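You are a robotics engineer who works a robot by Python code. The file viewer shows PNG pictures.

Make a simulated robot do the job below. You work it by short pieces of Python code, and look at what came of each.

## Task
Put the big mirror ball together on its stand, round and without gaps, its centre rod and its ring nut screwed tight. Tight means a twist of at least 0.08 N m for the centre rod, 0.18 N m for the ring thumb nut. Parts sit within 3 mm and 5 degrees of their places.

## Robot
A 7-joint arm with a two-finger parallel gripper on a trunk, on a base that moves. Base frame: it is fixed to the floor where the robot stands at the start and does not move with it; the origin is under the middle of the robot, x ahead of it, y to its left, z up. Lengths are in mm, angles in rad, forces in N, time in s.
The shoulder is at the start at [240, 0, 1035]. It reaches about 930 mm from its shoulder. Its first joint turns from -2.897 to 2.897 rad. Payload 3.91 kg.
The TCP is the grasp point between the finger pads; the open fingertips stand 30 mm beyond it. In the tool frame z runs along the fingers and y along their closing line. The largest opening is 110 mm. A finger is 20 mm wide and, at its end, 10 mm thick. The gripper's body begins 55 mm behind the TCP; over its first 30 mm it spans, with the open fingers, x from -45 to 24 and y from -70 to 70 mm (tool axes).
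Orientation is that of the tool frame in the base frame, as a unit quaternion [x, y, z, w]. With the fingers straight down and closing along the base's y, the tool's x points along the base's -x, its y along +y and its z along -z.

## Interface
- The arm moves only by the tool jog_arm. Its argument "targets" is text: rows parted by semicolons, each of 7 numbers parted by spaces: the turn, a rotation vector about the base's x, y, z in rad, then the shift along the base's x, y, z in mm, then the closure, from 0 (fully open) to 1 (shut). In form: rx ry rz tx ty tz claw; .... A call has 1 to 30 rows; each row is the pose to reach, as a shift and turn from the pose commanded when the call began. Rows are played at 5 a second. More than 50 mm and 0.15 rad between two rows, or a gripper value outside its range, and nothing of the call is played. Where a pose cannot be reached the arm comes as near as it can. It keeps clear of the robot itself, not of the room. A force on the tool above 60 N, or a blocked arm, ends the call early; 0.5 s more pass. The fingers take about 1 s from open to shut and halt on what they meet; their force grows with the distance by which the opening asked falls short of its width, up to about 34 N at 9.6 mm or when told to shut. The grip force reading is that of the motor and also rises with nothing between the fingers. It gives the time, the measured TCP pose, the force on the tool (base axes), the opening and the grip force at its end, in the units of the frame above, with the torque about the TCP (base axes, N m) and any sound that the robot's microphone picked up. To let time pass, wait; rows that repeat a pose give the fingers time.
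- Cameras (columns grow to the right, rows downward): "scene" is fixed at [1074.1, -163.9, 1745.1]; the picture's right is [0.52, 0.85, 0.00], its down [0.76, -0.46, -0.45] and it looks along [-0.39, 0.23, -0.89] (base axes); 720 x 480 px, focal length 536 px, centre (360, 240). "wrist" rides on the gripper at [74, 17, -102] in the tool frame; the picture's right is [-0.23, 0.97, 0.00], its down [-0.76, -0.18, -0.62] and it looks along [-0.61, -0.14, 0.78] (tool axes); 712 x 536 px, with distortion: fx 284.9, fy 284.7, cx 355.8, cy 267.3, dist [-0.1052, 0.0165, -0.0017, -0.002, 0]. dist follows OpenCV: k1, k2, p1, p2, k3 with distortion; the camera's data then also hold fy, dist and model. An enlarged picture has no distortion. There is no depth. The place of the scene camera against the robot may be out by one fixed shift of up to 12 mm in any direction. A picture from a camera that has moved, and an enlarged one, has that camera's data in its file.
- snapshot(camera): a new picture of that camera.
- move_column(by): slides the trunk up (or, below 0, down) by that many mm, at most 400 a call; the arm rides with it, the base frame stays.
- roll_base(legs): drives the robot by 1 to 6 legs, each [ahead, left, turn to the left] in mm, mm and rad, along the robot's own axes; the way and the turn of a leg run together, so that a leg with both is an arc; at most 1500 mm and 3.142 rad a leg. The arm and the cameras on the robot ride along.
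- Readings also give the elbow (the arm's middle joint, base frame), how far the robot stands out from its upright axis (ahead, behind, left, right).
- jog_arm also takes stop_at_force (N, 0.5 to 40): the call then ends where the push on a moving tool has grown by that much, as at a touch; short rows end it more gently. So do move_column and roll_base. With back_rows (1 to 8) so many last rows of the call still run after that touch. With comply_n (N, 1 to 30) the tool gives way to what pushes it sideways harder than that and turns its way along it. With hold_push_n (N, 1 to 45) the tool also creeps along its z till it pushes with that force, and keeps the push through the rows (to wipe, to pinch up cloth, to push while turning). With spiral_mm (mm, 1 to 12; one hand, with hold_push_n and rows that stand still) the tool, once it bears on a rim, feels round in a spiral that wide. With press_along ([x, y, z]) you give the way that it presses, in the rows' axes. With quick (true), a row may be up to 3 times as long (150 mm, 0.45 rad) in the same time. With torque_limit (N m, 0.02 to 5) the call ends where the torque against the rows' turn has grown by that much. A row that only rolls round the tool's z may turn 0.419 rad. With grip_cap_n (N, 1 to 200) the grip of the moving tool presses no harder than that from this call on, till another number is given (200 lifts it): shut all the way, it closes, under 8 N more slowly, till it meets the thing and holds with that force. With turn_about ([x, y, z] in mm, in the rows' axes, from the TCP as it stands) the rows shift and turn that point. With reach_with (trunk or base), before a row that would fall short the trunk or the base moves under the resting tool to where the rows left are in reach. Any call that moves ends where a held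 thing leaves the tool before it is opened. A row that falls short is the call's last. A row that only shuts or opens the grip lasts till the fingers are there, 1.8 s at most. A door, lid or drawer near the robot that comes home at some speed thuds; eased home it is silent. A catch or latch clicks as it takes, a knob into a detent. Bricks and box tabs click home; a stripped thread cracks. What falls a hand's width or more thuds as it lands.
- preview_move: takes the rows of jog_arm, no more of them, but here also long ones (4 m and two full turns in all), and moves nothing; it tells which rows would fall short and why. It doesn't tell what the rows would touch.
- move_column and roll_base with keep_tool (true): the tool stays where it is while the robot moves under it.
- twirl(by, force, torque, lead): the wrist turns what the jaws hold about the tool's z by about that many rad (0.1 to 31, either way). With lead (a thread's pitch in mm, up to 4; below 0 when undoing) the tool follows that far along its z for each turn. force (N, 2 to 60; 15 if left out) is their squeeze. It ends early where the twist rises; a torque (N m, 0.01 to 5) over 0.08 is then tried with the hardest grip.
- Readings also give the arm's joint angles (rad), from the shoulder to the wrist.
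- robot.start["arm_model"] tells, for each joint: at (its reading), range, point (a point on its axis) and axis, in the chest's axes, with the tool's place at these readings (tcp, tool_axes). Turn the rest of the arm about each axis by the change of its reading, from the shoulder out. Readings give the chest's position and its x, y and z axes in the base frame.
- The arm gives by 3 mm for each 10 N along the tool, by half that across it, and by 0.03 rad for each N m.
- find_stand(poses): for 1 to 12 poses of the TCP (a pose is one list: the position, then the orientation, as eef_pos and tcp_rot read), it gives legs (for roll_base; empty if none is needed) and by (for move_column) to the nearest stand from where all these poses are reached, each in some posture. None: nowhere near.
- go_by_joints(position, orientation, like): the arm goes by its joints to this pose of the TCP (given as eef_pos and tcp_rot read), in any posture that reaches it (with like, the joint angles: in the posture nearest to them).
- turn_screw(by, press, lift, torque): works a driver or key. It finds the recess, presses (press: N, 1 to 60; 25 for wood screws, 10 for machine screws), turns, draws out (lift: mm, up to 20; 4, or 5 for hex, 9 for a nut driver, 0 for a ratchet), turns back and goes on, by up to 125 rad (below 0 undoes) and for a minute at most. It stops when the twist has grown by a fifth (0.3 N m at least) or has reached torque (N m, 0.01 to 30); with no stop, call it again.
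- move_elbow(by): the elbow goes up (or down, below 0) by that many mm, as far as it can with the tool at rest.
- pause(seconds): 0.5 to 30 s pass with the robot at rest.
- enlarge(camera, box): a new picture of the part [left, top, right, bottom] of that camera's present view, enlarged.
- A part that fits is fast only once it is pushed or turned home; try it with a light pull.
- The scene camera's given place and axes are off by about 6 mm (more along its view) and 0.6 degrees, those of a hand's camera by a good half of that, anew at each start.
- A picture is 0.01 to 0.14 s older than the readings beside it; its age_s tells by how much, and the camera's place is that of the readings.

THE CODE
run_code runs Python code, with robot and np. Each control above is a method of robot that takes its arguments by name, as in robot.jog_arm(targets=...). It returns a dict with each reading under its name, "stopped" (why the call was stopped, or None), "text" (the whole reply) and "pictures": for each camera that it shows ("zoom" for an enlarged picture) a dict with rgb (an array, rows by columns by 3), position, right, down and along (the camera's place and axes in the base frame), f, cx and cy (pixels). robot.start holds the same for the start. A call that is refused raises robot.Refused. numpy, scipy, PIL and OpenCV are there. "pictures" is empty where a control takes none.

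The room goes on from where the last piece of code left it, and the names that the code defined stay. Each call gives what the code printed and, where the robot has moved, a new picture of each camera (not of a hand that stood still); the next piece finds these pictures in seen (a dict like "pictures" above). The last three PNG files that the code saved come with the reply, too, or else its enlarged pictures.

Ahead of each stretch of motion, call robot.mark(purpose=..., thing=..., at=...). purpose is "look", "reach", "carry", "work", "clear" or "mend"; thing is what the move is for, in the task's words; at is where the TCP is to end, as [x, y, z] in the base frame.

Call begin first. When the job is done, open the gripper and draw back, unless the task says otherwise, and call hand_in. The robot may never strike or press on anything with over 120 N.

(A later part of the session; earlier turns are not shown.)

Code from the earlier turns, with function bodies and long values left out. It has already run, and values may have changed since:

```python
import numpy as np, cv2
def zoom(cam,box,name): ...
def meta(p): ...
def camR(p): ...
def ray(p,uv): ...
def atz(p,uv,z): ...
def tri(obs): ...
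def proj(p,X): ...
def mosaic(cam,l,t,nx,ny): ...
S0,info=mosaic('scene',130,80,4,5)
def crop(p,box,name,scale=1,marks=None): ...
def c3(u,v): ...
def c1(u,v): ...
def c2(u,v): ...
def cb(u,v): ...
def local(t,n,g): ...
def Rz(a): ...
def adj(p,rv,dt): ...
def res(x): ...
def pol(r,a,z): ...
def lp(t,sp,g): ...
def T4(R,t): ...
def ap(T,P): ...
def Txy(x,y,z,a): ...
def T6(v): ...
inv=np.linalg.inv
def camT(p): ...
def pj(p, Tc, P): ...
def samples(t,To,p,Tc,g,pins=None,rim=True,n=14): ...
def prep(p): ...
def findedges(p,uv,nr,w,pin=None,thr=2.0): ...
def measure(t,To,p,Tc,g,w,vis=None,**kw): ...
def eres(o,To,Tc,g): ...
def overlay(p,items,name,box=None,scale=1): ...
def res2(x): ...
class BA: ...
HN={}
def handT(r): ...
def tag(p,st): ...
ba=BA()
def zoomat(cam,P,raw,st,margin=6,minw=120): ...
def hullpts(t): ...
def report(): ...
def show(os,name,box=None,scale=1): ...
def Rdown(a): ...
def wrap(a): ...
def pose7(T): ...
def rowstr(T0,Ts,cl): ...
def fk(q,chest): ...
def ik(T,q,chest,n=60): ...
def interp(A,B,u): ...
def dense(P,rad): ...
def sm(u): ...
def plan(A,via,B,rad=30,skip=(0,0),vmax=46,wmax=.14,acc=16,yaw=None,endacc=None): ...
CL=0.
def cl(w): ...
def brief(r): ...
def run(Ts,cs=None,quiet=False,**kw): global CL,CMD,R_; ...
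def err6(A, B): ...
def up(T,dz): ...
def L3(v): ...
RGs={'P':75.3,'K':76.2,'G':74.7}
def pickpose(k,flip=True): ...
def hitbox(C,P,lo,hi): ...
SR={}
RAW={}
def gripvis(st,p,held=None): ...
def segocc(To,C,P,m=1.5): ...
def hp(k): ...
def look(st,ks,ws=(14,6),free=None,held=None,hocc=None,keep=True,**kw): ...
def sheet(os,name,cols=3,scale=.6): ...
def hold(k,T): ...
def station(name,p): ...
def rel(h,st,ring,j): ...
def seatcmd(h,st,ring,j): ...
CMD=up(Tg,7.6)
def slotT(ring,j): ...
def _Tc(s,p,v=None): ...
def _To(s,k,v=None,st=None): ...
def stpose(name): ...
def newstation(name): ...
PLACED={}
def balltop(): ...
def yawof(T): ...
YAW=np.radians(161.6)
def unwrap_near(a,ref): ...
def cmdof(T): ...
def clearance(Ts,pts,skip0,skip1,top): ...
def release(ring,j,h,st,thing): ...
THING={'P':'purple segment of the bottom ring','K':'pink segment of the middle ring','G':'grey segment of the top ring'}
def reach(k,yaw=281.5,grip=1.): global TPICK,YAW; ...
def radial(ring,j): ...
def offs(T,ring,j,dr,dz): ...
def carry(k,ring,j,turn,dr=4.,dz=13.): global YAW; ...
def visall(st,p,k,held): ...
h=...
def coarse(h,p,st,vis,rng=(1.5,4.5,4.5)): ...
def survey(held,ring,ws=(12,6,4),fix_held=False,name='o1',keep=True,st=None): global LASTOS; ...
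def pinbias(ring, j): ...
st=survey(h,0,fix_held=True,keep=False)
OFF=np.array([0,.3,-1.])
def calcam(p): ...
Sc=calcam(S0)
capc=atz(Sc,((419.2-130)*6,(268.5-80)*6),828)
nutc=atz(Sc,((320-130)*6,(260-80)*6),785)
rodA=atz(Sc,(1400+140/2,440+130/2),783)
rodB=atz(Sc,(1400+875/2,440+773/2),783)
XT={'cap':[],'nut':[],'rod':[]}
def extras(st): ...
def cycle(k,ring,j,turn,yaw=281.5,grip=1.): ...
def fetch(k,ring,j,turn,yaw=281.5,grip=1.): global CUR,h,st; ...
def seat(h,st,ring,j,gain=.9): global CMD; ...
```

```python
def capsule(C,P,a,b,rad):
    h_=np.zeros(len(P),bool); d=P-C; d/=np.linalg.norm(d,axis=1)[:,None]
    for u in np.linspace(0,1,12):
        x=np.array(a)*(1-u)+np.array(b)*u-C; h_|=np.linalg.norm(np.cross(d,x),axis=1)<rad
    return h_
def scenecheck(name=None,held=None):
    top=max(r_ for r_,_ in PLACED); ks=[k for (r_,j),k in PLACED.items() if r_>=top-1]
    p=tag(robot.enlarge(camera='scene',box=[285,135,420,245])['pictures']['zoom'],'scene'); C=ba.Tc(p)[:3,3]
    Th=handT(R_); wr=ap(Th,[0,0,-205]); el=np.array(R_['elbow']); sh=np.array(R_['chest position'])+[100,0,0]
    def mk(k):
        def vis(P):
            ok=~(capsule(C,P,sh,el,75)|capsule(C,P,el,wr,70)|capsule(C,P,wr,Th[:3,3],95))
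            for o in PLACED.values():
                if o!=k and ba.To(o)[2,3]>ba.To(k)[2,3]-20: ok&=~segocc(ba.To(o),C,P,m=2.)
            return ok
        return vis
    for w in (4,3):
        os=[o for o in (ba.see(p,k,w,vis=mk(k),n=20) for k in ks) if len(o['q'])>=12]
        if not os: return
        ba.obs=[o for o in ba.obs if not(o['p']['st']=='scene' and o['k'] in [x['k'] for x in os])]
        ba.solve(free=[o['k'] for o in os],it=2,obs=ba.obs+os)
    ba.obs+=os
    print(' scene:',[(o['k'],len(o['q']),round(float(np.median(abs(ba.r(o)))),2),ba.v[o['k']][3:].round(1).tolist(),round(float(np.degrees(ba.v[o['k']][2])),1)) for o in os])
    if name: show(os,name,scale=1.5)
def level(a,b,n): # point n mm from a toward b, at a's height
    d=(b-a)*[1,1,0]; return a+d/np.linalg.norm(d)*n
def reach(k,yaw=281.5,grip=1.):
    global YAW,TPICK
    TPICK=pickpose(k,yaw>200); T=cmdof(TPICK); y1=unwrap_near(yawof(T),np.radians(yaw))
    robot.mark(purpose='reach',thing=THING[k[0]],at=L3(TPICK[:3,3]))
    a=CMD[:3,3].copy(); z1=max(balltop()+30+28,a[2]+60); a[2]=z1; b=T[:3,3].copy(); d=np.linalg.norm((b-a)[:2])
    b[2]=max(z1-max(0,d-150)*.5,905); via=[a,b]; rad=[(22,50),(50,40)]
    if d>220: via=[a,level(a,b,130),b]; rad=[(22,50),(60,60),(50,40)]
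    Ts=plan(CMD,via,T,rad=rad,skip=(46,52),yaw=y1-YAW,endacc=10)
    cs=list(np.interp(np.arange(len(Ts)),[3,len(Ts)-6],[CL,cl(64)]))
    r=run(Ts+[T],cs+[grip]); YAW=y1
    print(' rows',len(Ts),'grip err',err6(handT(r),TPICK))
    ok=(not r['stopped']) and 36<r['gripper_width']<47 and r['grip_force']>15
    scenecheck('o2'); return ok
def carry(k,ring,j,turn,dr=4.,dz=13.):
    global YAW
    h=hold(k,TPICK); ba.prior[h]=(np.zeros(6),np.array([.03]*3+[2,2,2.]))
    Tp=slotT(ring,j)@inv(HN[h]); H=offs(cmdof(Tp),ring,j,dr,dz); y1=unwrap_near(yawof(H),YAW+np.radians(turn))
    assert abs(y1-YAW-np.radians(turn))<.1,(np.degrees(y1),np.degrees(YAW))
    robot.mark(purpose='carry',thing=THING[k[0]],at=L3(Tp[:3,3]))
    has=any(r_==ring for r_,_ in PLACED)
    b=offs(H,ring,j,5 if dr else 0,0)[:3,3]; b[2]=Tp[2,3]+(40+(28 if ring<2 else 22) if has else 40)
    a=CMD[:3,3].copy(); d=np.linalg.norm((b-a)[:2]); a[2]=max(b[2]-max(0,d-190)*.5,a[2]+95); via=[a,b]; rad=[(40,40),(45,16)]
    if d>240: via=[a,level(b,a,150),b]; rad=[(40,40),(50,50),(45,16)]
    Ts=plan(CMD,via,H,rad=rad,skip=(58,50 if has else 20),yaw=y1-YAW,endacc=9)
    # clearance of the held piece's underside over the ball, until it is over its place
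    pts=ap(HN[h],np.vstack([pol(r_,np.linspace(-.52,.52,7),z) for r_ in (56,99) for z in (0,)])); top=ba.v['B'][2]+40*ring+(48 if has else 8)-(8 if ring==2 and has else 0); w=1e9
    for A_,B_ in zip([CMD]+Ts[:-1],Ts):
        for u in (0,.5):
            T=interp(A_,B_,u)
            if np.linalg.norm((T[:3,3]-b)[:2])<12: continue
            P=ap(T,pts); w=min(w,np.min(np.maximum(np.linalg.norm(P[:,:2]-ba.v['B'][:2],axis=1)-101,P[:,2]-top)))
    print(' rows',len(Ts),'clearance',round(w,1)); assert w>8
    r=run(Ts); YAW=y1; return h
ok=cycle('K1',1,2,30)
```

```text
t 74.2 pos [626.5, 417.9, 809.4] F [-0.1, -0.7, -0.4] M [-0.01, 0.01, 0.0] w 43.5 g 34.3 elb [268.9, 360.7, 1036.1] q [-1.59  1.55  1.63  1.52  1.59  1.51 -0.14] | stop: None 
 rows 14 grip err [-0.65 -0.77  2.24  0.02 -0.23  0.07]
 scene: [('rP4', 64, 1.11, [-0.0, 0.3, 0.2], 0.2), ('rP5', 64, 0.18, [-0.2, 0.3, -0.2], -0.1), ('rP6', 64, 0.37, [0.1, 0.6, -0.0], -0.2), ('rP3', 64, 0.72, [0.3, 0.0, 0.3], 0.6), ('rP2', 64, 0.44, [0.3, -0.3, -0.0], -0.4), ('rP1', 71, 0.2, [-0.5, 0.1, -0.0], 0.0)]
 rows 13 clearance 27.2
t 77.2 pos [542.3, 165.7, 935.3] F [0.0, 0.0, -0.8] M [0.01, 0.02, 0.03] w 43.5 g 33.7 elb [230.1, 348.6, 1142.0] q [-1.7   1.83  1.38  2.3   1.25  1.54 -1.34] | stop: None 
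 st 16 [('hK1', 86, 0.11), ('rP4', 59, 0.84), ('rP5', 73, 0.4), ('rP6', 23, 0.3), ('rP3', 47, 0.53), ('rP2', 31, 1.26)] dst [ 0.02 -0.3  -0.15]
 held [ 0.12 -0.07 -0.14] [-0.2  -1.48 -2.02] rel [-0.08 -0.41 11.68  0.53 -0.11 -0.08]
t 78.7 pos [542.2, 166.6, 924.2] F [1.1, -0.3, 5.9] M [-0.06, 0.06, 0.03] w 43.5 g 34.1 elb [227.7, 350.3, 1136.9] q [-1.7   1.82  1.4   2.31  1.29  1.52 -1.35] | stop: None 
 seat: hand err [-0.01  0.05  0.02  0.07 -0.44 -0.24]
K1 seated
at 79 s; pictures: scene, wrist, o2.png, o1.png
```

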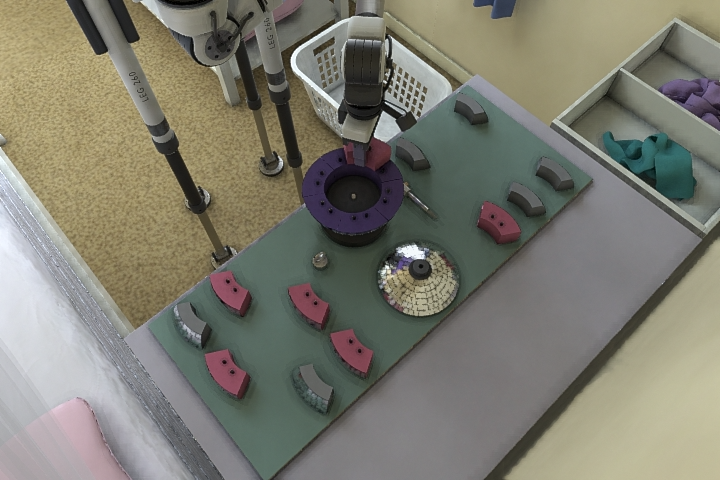

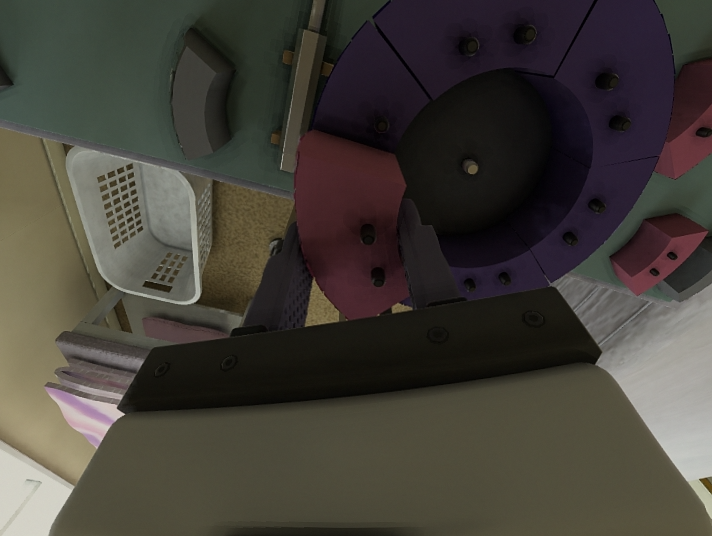

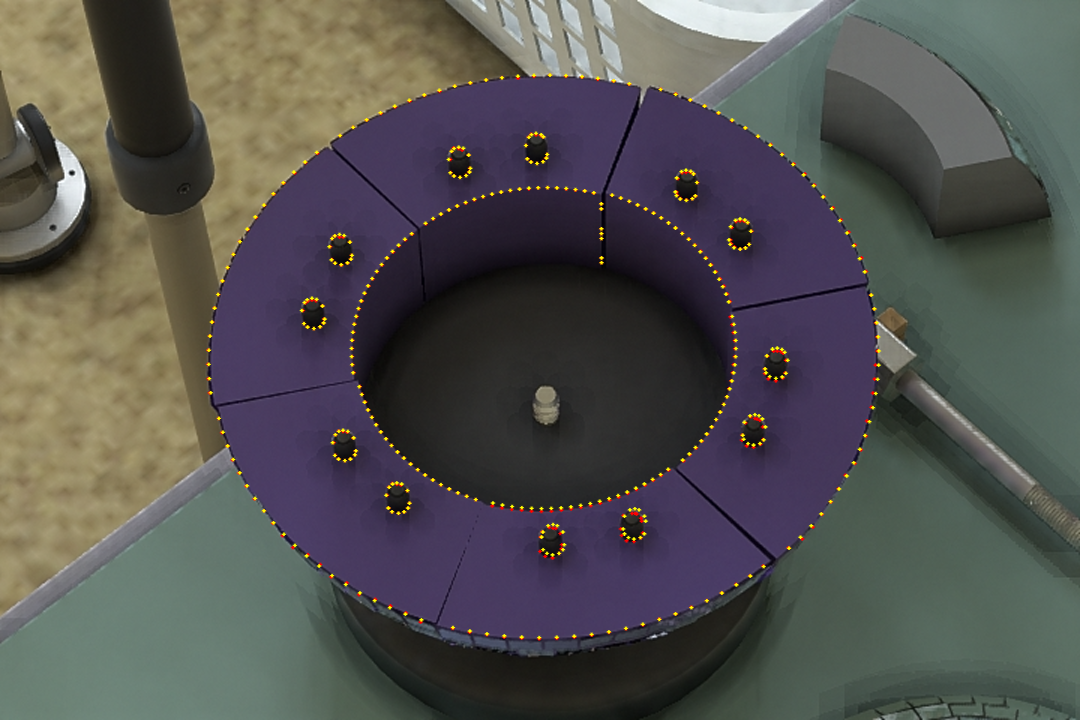

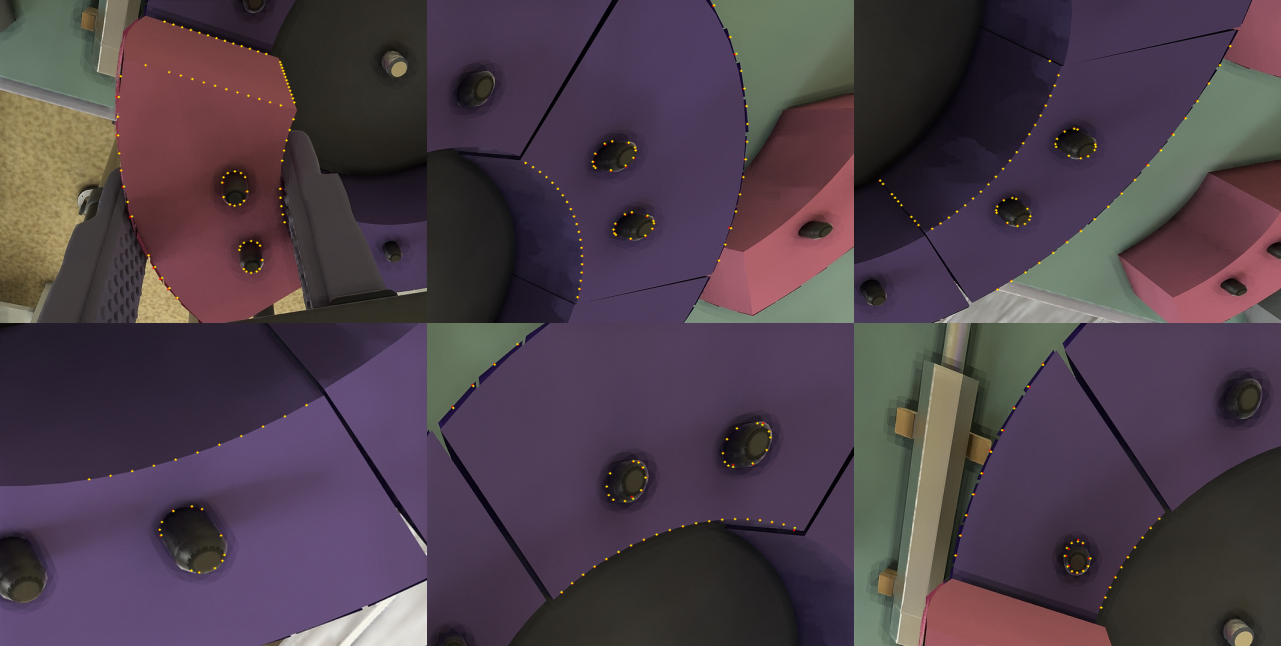

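```python
ok=cycle('K2',1,1,-30) and cycle('K6',1,0,90)
```

```text
t 84.4 pos [768.1, 347.3, 808.1] F [0.1, -0.1, 0.2] M [-0.02, -0.01, 0.03] w 43.8 g 33.5 elb [406.0, 322.7, 1041.4] q [-1.19  1.58  1.66  1.21  1.53  1.48 -0.22] | stop: None 
 rows 14 grip err [ 2.36 -3.03  0.94  0.01 -0.11  0.  ]
 scene: [('rP4', 64, 1.15, [-0.0, 0.3, 0.2], 0.3), ('rP5', 64, 0.23, [-0.2, 0.3, -0.2], -0.1), ('rP6', 64, 0.4, [0.1, 0.6, -0.1], -0.1), ('rP3', 64, 0.85, [0.3, 0.0, 0.3], 0.7), ('rP2', 29, 0.53, [0.6, -0.3, -0.1], 0.1), ('rP1', 45, 0.29, [-0.4, 0.1, -0.0], 0.1), ('rK1', 112, 0.13, [-0.4, -0.3, -0.1], -0.2)]
 rows 13 clearance 13.2
t 87.5 pos [620.8, 188.0, 935.8] F [-0.2, 0.0, 0.1] M [-0.03, 0.02, -0.01] w 43.8 g 34.3 elb [300.1, 348.3, 1109.2] q [-1.5   1.74  1.41  2.04  1.34  1.63 -0.24] | stop: None 
 st 17 [('hK2', 86, 0.11), ('rP4', 49, 1.44), ('rP5', 59, 0.96), ('rP6', 67, 0.37), ('rP3', 34, 0.24), ('rP1', 24, 0.35)] dst [-0.57 -0.26  0.07]
 held [ 0.07 -0.07 -0.01] [-0.23  0.78 -0.82] rel [ 5.99 -0.04 12.42 -0.19  0.12  0.45]
t 89.1 pos [617.9, 183.1, 923.9] F [-1.7, 0.6, 6.2] M [-0.08, -0.15, -0.01] w 43.8 g 34.1 elb [301.2, 349.9, 1106.1] q [-1.5   1.74  1.44  2.07  1.36  1.61 -0.26] | stop: None 
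 seat: hand err [-0.94  0.04  0.92  0.1   0.16 -0.33]
K2 seated
t 94.7 pos [847.2, -41.9, 807.6] F [-0.8, -0.2, 0.4] M [-0.03, -0.03, 0.02] w 43.8 g 33.4 elb [558.5, 170.1, 1067.9] q [-0.58  1.66  1.76  1.33  1.44  1.41 -0.93] | stop: None 
 rows 14 grip err [ 0.41 -0.17  0.44 -0.14  0.22 -0.07]
 scene: [('rP6', 25, 0.48, [0.1, 0.5, -0.1], -0.1)]
 rows 18 clearance 11.9
t 98.6 pos [675.1, 125.5, 935.6] F [-0.4, -0.6, -0.1] M [-0.03, -0.02, -0.03] w 43.8 g 33.2 elb [367.8, 322.3, 1149.5] q [-1.29  1.86  1.51  1.94  1.27  1.52 -2.43] | stop: None 
 st 18 [('hK6', 58, 0.15), ('rP6', 68, 0.47), ('rK1', 74, 0.37), ('rK2', 77, 0.16)] dst [ 0.29 -0.02 -0.12]
 held [ 0.16  0.06 -0.07] [-0.56 -0.95  0.11] rel [ 5.27 -1.19 13.64 -0.07  0.33 -0.21]
t 100.9 pos [668.5, 125.8, 922.3] F [0.0, 0.1, 1.4] M [-0.06, -0.02, 0.01] w 43.8 g 34.4 elb [366.7, 323.2, 1146.0] q [-1.3   1.85  1.53  1.98  1.3   1.5  -2.44] | stop: stopped in row 7: the force on the tool changed by as much as was asked; the commanded pose now lies on the row's line, as far along as the tool got 
 seat: hand err [-0.57 -1.39  0.24  0.25 -0.15 -0.14]
K6 seated
at 101 s; pictures: scene, wrist, o2.png, o1.png
```

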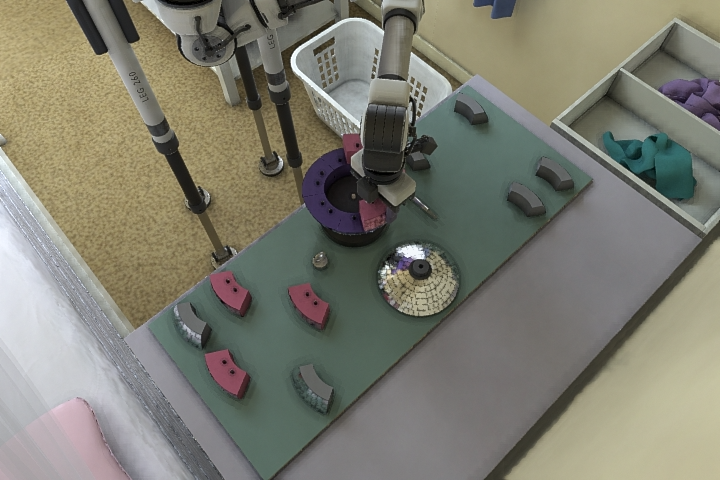

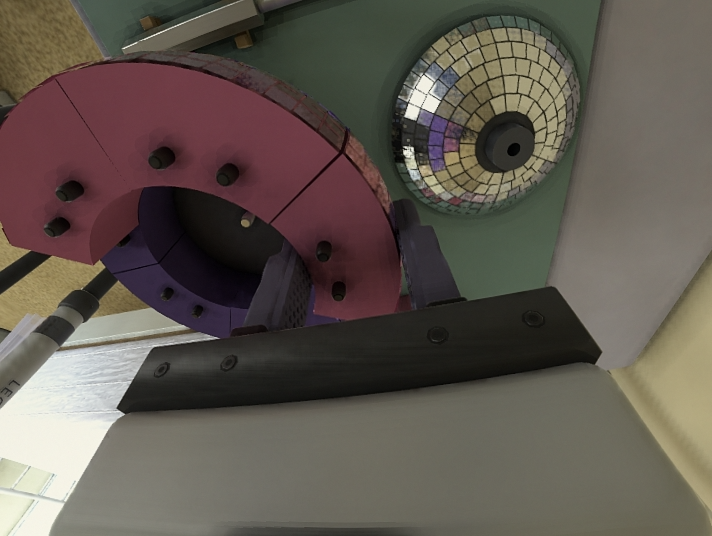

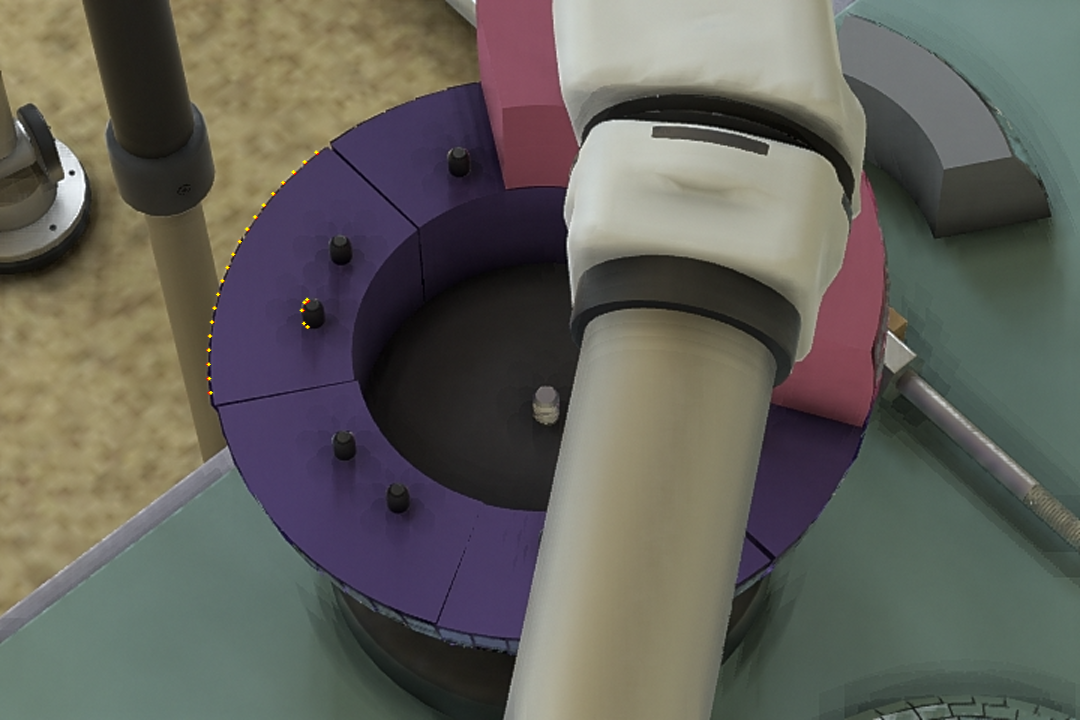

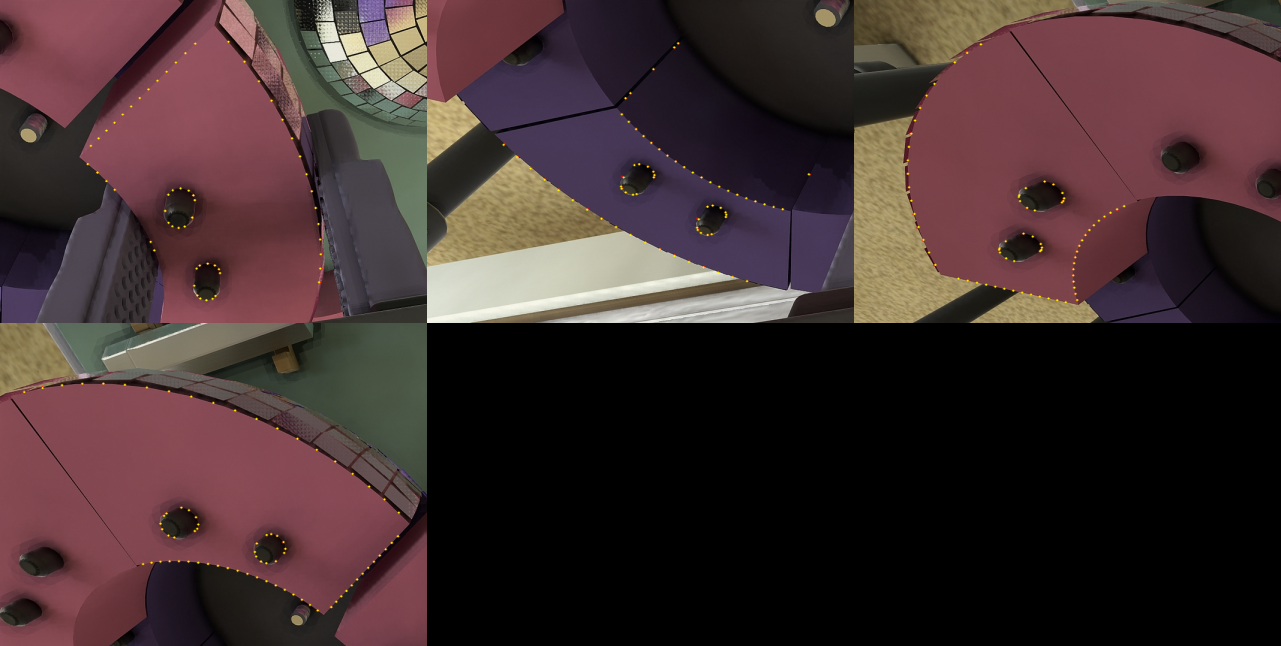

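```python
def prune():
    keep=[];cnt={}
    for o in ba.obs[::-1]:
        if o['k'][0]=='r':
            key=(o['k'],o['p']['st']=='scene'); cnt[key]=cnt.get(key,0)+1
            if cnt[key]>(1 if key[1] else 2): continue
        keep.append(o)
    ba.obs=keep[::-1]
prune(); ok=cycle('K4',1,5,30)
if ok: prune(); ok=cycle('K5',1,4,-30)
```

```text
t 106.6 pos [726.5, -66.7, 807.5] F [-0.1, -0.7, 0.5] M [0.04, 0.03, -0.02] w 43.8 g 33.9 elb [521.8, 225.2, 1055.9] q [-0.78  1.62  1.68  1.84  1.56  1.45 -1.26] | stop: None 
 rows 17 grip err [-0.98 -0.33  0.34  0.11  0.01 -0.06]
 scene: [('rK2', 35, 0.3, [-0.4, 0.4, -0.0], -0.3), ('rK6', 51, 0.21, [-0.4, 0.1, 0.0], 0.2)]
 rows 12 clearance 18.7
t 109.4 pos [647.8, 49.2, 935.9] F [0.3, 0.8, -0.9] M [0.0, -0.01, -0.02] w 43.8 g 33.2 elb [404.4, 313.2, 1124.7] q [-1.2   1.79  1.42  2.09  1.31  1.59 -1.64] | stop: None 
 st 19 [('hK4', 59, 0.13), ('rP1', 34, 0.68), ('rK1', 86, 0.28), ('rK2', 62, 0.33), ('rK6', 77, 0.2)] dst [ 0.23  0.11 -0.38]
 held [-0.   -0.32  0.05] [-0.35  0.65 -0.69] rel [ 4.65  0.53 12.64 -0.06 -0.41  0.07]
t 111.2 pos [645.7, 52.1, 922.1] F [-0.8, 0.2, 4.7] M [0.05, -0.04, 0.03] w 43.8 g 34.0 elb [399.8, 314.5, 1119.4] q [-1.2   1.78  1.45  2.1   1.33  1.58 -1.64] | stop: None 
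 seat: hand err [ 0.96 -0.69 -0.71 -0.    0.13  0.1 ]
K4 seated
t 116.7 pos [765.3, -253.0, 807.4] F [-0.1, 0.2, -0.6] M [0.03, 0.01, 0.02] w 43.5 g 34.3 elb [594.5, 60.7, 1059.0] q [-0.27  1.64  1.72  1.45  1.48  1.43 -1.38] | stop: None 
 rows 15 grip err [-0.6  -0.78  0.24 -0.14  0.22  0.13]
 scene: [('rK1', 15, 0.65, [-0.2, 0.0, 0.0], -0.5), ('rK2', 64, 0.3, [-0.4, 0.4, 0.0], -0.3), ('rK6', 64, 1.15, [-0.3, 0.3, -0.0], 0.4), ('rK4', 43, 0.47, [1.1, 0.2, -0.1], -0.3)]
 rows 15 clearance 13.7
t 120.2 pos [568.9, 30.8, 936.5] F [-0.4, -0.7, -0.2] M [0.01, 0.03, -0.01] w 43.5 g 33.4 elb [370.5, 334.5, 1104.5] q [-1.3   1.72  1.32  2.35  1.29  1.64 -0.76] | stop: None 
 st 20 [('hK5', 55, 0.14), ('rK2', 73, 0.52), ('rK6', 64, 0.59), ('rK4', 79, 0.12)] dst [-0.36 -0.04  0.76]
 held [ 0.11 -0.18 -0.21] [-0.39 -0.7  -0.56] rel [ 6.27 -0.65 12.86  0.19 -0.06 -0.34]
t 122.0 pos [571.0, 37.7, 923.2] F [0.7, 0.7, 2.9] M [0.04, 0.01, 0.0] w 43.5 g 33.6 elb [368.8, 333.2, 1098.5] q [-1.31  1.7   1.36  2.35  1.32  1.63 -0.75] | stop: None 
 seat: hand err [ 0.14  0.52  0.5  -0.21 -0.05 -0.07]
K5 seated
at 122 s; pictures: scene, wrist, o2.png, o1.png
```

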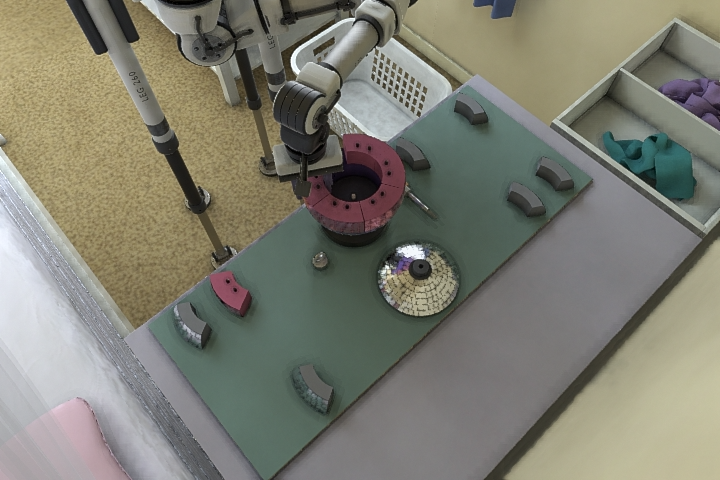

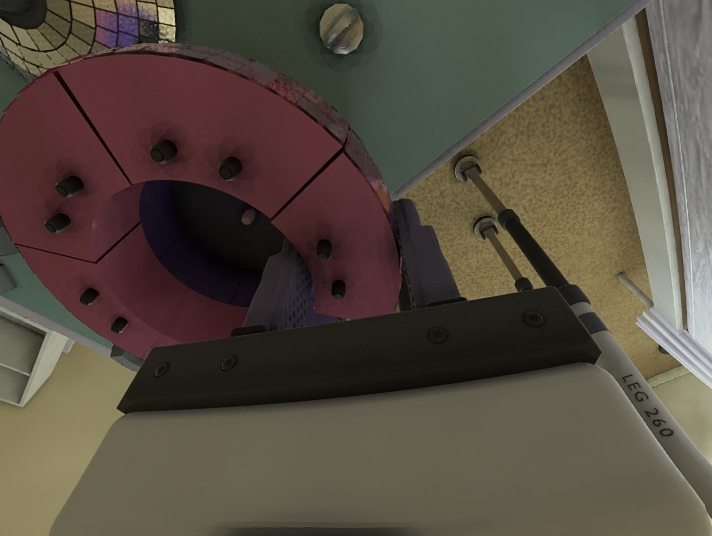

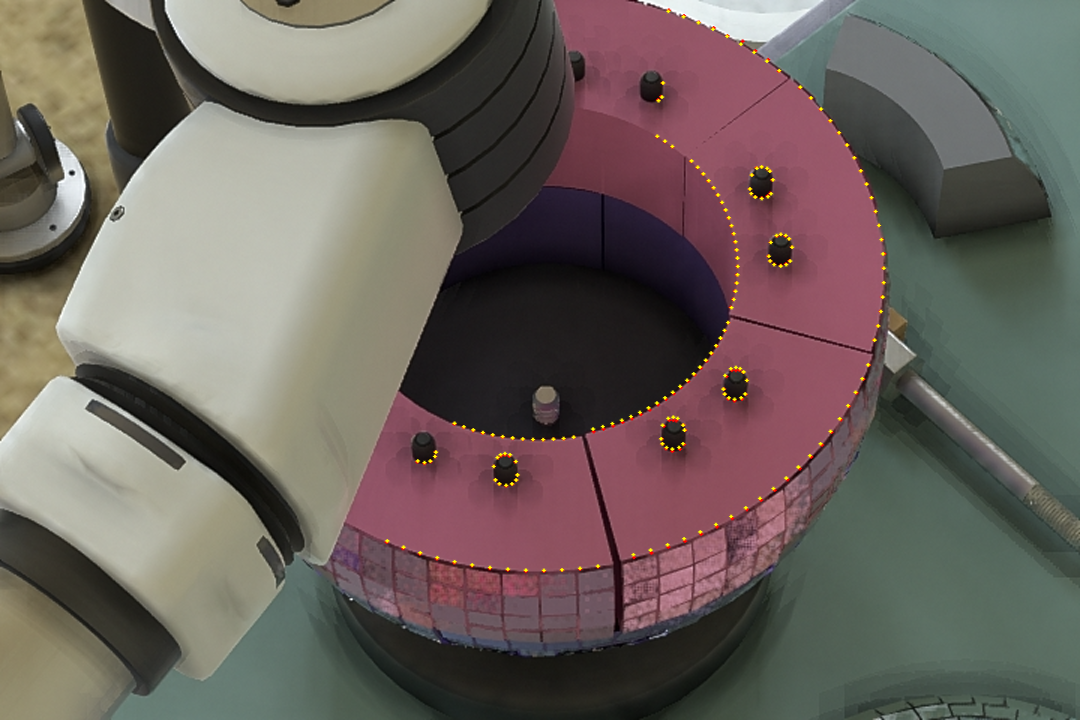

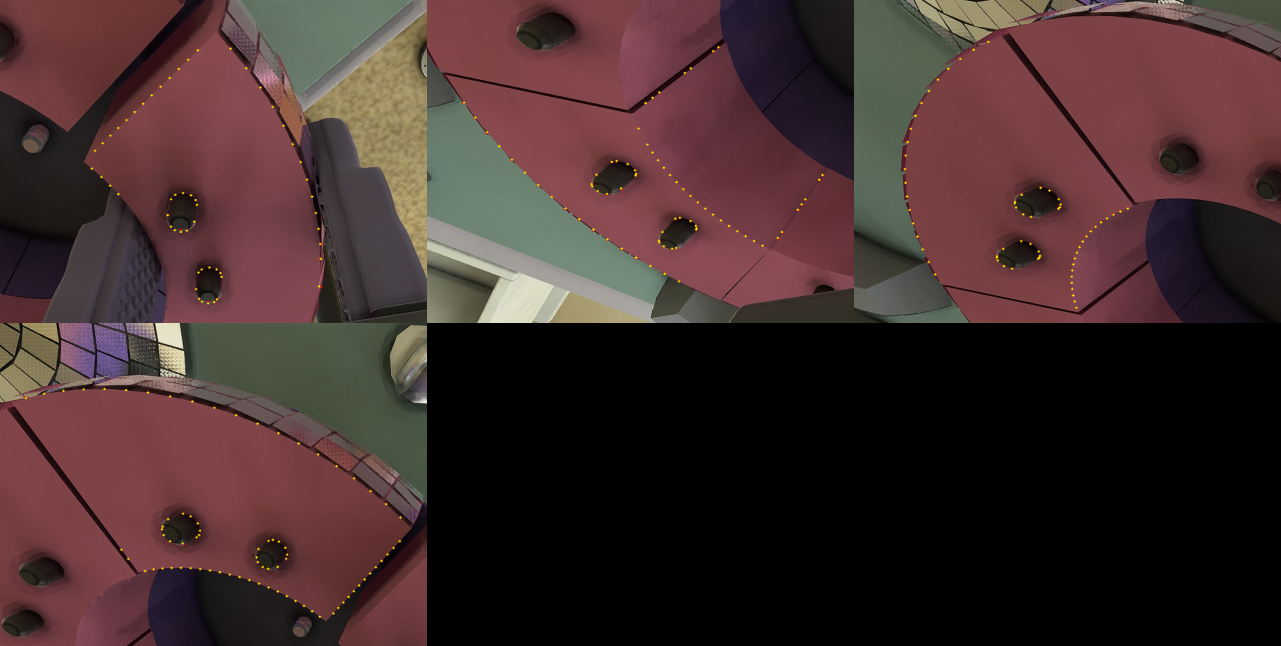

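```python
prune(); ok=cycle('K3',1,3,-90)
```

```text
t 126.9 pos [629.1, -183.4, 806.3] F [-0.1, 0.5, 0.4] M [0.02, -0.01, 0.02] w 43.6 g 34.0 elb [560.1, 163.1, 1089.3] q [-0.56  1.72  1.75  2.06  1.52  1.35 -1.68] | stop: None 
 rows 13 grip err [ 1.72  0.56 -0.86  0.23  0.02  0.01]
 scene: [('rK1', 24, 0.24, [-0.2, 0.0, 0.0], -0.5), ('rK2', 64, 0.24, [-0.4, 0.6, 0.0], -0.3), ('rK6', 64, 0.96, [-0.1, 0.1, 0.2], 0.6), ('rK4', 64, 0.28, [1.0, 0.3, -0.1], 0.0)]
 rows 18 clearance 13.7
t 130.9 pos [512.0, 91.5, 934.3] F [0.1, 0.4, -1.0] M [0.01, 0.02, -0.02] w 43.6 g 33.9 elb [268.1, 356.6, 1106.2] q [-1.59  1.72  1.28  2.47  1.25  1.63  0.45] | stop: None 
 st 21 [('hK3', 53, 0.2), ('rP4', 24, 1.34), ('rP3', 10, 0.72), ('rK6', 74, 0.57), ('rK4', 72, 0.25), ('rK5', 77, 0.11)] dst [-0.06 -0.42 -0.36]
 held [ 0.03 -0.31 -0.  ] [-0.28 -1.81  1.06] rel [ 7.27  0.07 14.09 -0.08 -0.14  0.11]
t 132.7 pos [519.5, 95.7, 928.3] F [0.1, -0.8, -0.4] M [0.02, 0.03, 0.0] w 43.4 g 33.3 elb [269.6, 356.8, 1107.0] q [-1.58  1.71  1.3   2.46  1.28  1.62  0.46] | stop: stopped in row 6: the force on the tool changed by as much as was asked; the commanded pose now lies on the row's line, as far along as the tool got 
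 seat: hand err [0.05 2.93 7.23 0.09 0.15 0.17]
K3 NOT SEATED
at 133 s; pictures: scene, wrist, o2.png, o1.png
```

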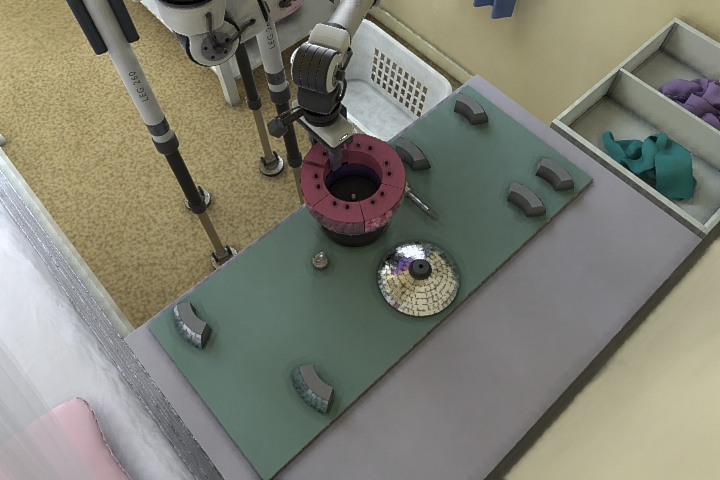

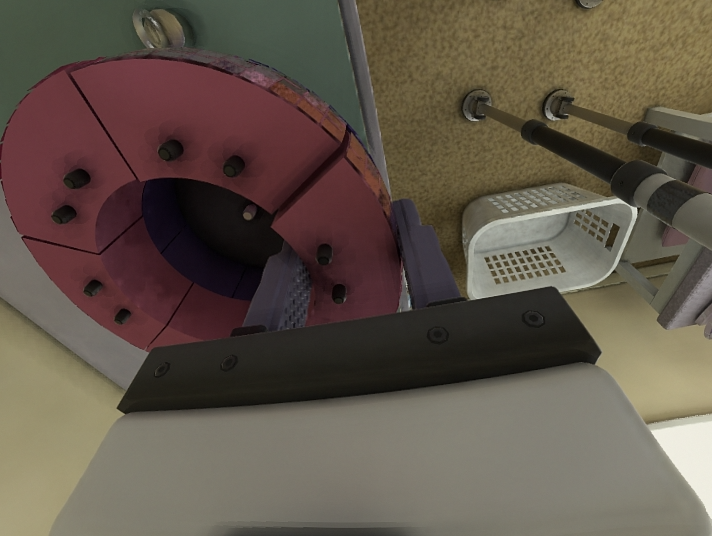

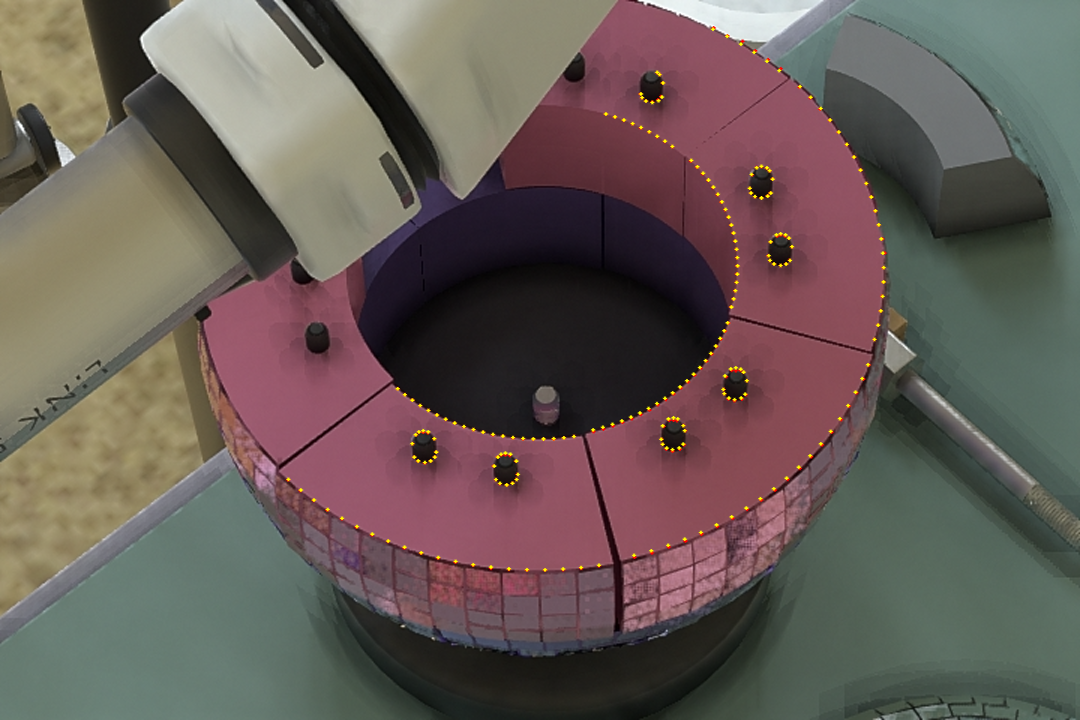

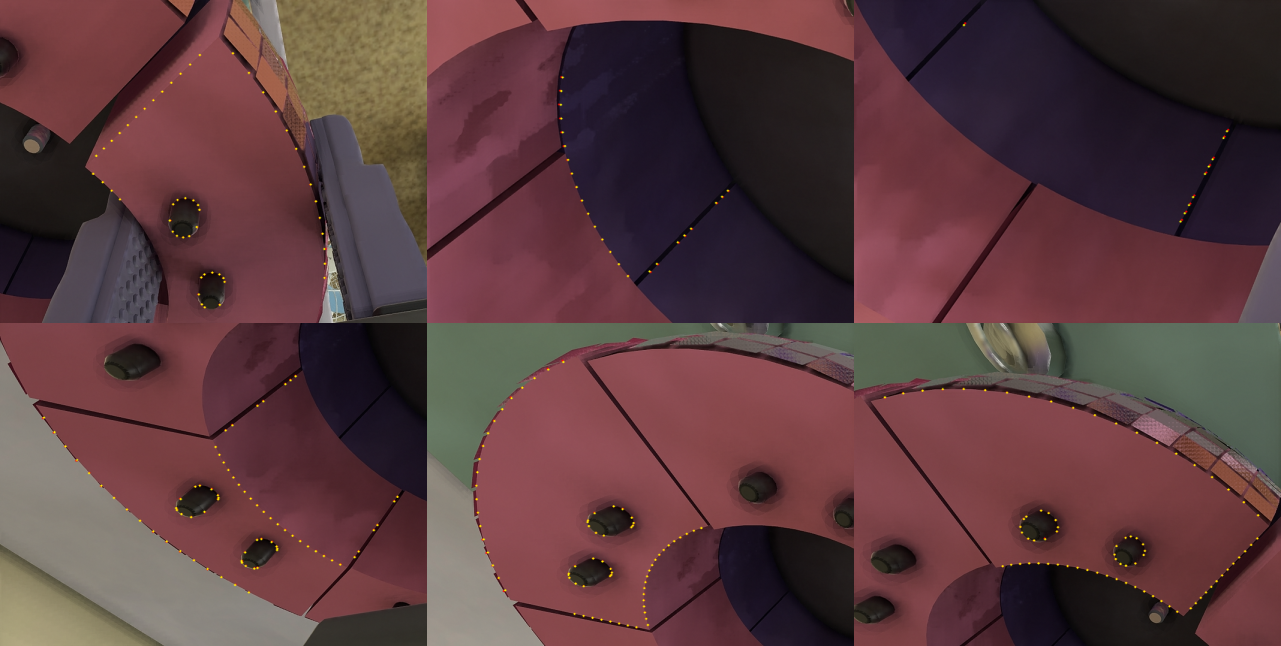

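```python
h2=h+'b'; HN[h2]=HN[h]; ba.add(h2,ba.v[h],[.03]*3+[2,2,2.],mean=np.zeros(6))
prune(); st2=survey(h2,1,keep=False); print('held',np.degrees(ba.v[h2][:3]),ba.v[h2][3:],'rel',rel(h2,st2,1,3),'pins',slotT(1,3)[:3,:3].T@pinbias(1,3))
print('cmd',CMD[:3,3],'actual-cmd',err6(ba.Th(st2),CMD),'before',err6(ba.Th(st),SR[st][1]))
scenecheck('o2')
for k in PLACED.values(): print(k,ba.v[k][3:],np.degrees(ba.v[k][:3]))
```

```text
st 22 [('hK3b', 60, 0.14), ('rP4', 23, 1.33), ('rK6', 73, 0.36), ('rK4', 70, 0.36), ('rK5', 67, 0.26)] dst [ 0.98  0.58 -0.54]
held [ 0.5  -0.16 -0.24] [-0.37 -1.54  1.11] rel [ 0.39 -1.55  7.93  0.22 -0.05 -0.  ] pins [-0.15  0.39  0.  ]
cmd [518.35  94.06 929.3 ] actual-cmd [ 0.25  0.51 -0.34  0.33  0.11  0.33] before [ 1.22 -1.46 -1.    0.14 -0.15  0.11]
 scene: [('rK2', 64, 0.38, [-0.4, 0.6, -0.0], -0.3), ('rK6', 64, 0.31, [0.1, 0.1, -0.1], 0.6), ('rK4', 58, 0.28, [1.0, 0.3, -0.2], 0.0)]
rP4 [ 0.2  -0.02  0.21] [-0.02  0.01  0.45]
rP5 [-0.2   0.33 -0.21] [-0.03  0.02 -0.04]
rP6 [ 0.14  0.55 -0.1 ] [ 0.    0.   -0.21]
rP3 [ 0.24 -0.07  0.05] [0.01 0.01 0.7 ]
rP2 [ 0.58 -0.28 -0.14] [0.01 0.01 0.09]
rP1 [-0.18  0.16  0.01] [-0.    0.01  0.25]
rK1 [-0.17  0.02  0.02] [-0.   -0.   -0.46]
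rK2 [-0.38  0.64 -0.04] [-0.   -0.   -0.33]
rK6 [ 0.15  0.12 -0.05] [-0.01 -0.    0.62]
rK4 [ 0.95  0.33 -0.15] [-0.01  0.01  0.03]
rK5 [-0.67 -0.14  0.04] [ 0.   -0.01  0.02]
at 133 s; pictures: o1.png, o2.png
```

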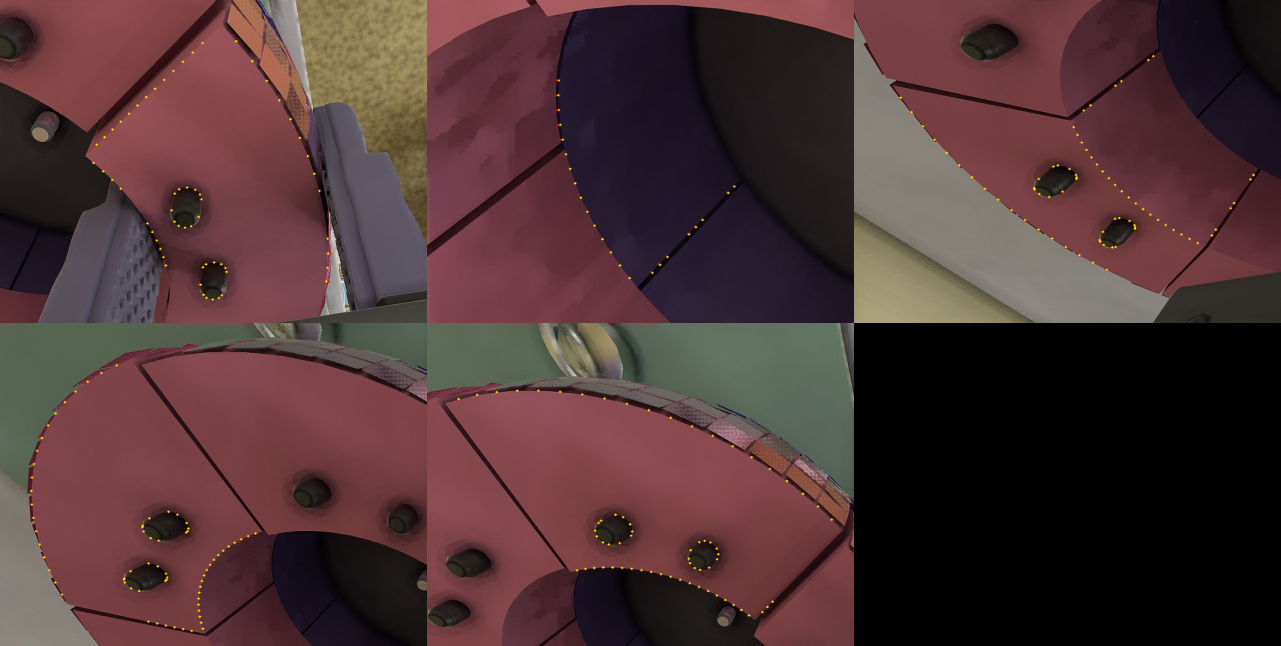

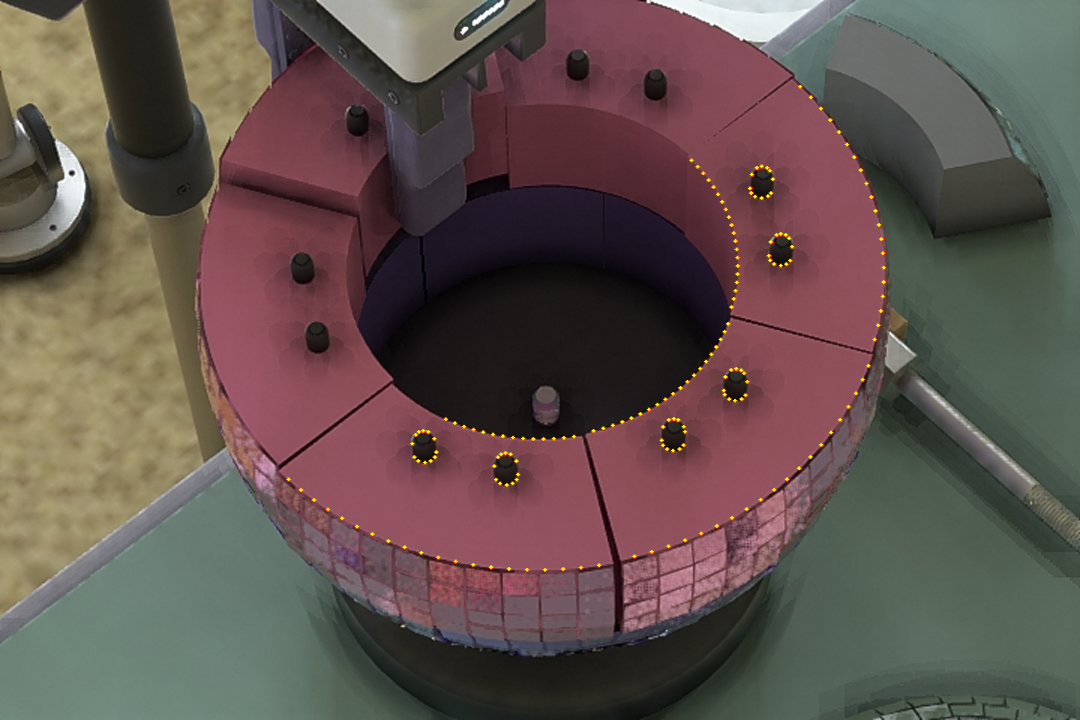

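```python
def reseat(h2,st2,ring,j):
    global CMD
    pb=pinbias(ring,j); Tg=seatcmd(h2,st2,ring,j); Tg[:3,3]+=pb
    want=slotT(ring,j)@inv(inv(ba.Th(st2))@ba.To(h2,None,st2)); want[:3,3]+=pb
    robot.mark(purpose='mend',thing=THING[h2[1]],at=L3(want[:3,3]))
    r=run([up(Tg,z) for z in (9.5,8,4.5,1,-2.2)],stop_at_force=7); dz=r['eef_pos'][2]-want[2,3]
    if r['stopped']: CMD=up(Tg,r['eef_pos'][2]-OFF[2]-Tg[2,3])
    print(' reseat: hand err',err6(handT(r),want)); return dz<2.8
print(reseat(h2,st2,1,3))
```

```text
t 134.0 pos [518.8, 93.5, 921.2] F [0.0, -0.6, 4.1] M [0.05, 0.04, -0.01] w 43.4 g 33.6 elb [269.9, 356.1, 1099.4] q [-1.58  1.71  1.33  2.47  1.3   1.61  0.45] | stop: None 
 reseat: hand err [-0.73  0.87  0.18 -0.17 -0.23 -0.15]
True
at 134 s; pictures: scene, wrist
```

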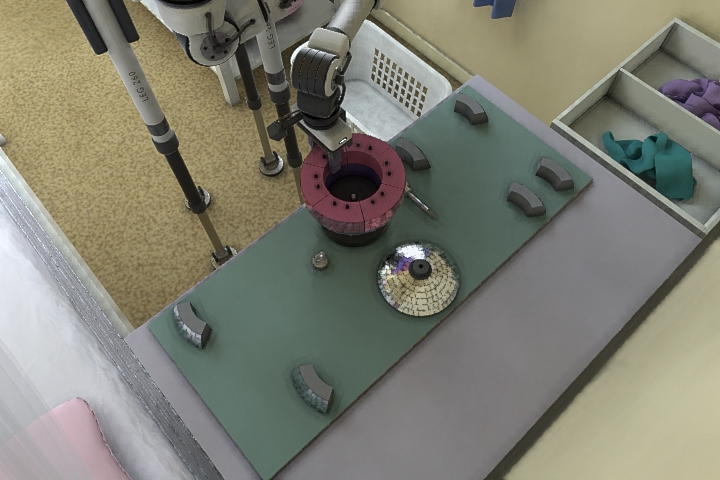

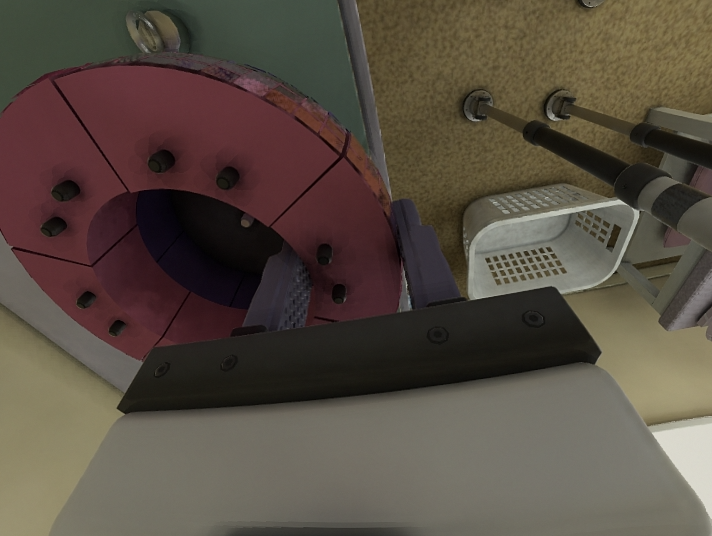

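```python
RGs['G']=75.2
_run=run
GCAP=[None]
def run(Ts,cs=None,quiet=False,**kw):
    if GCAP[0] is not None: kw['grip_cap_n']=GCAP[0]; GCAP[0]=None
    return _run(Ts,cs,quiet,**kw)
release(*CUR,h,st,THING['K']); prune()
GCAP[0]=18
print(reach('G6'))
z=zoom('wrist',[230,110,480,330],'z1')
```

```text
t 140.8 pos [863.9, -133.7, 805.1] F [-0.2, -0.6, 0.6] M [-0.02, 0.01, -0.04] w 40.1 g 16.2 elb [590.1, 92.0, 1068.4] q [-0.36  1.66  1.81  1.18  1.39  1.39 -0.99] | stop: None 
 rows 18 grip err [-1.92  0.    1.94 -0.1  -0.13 -0.2 ]
 scene: [('rK2', 61, 0.39, [-0.4, 0.6, -0.0], -0.3), ('rK6', 50, 0.26, [0.1, 0.1, -0.0], 0.6)]
True
at 141 s; pictures: scene, wrist, o2.png, z1.png
```

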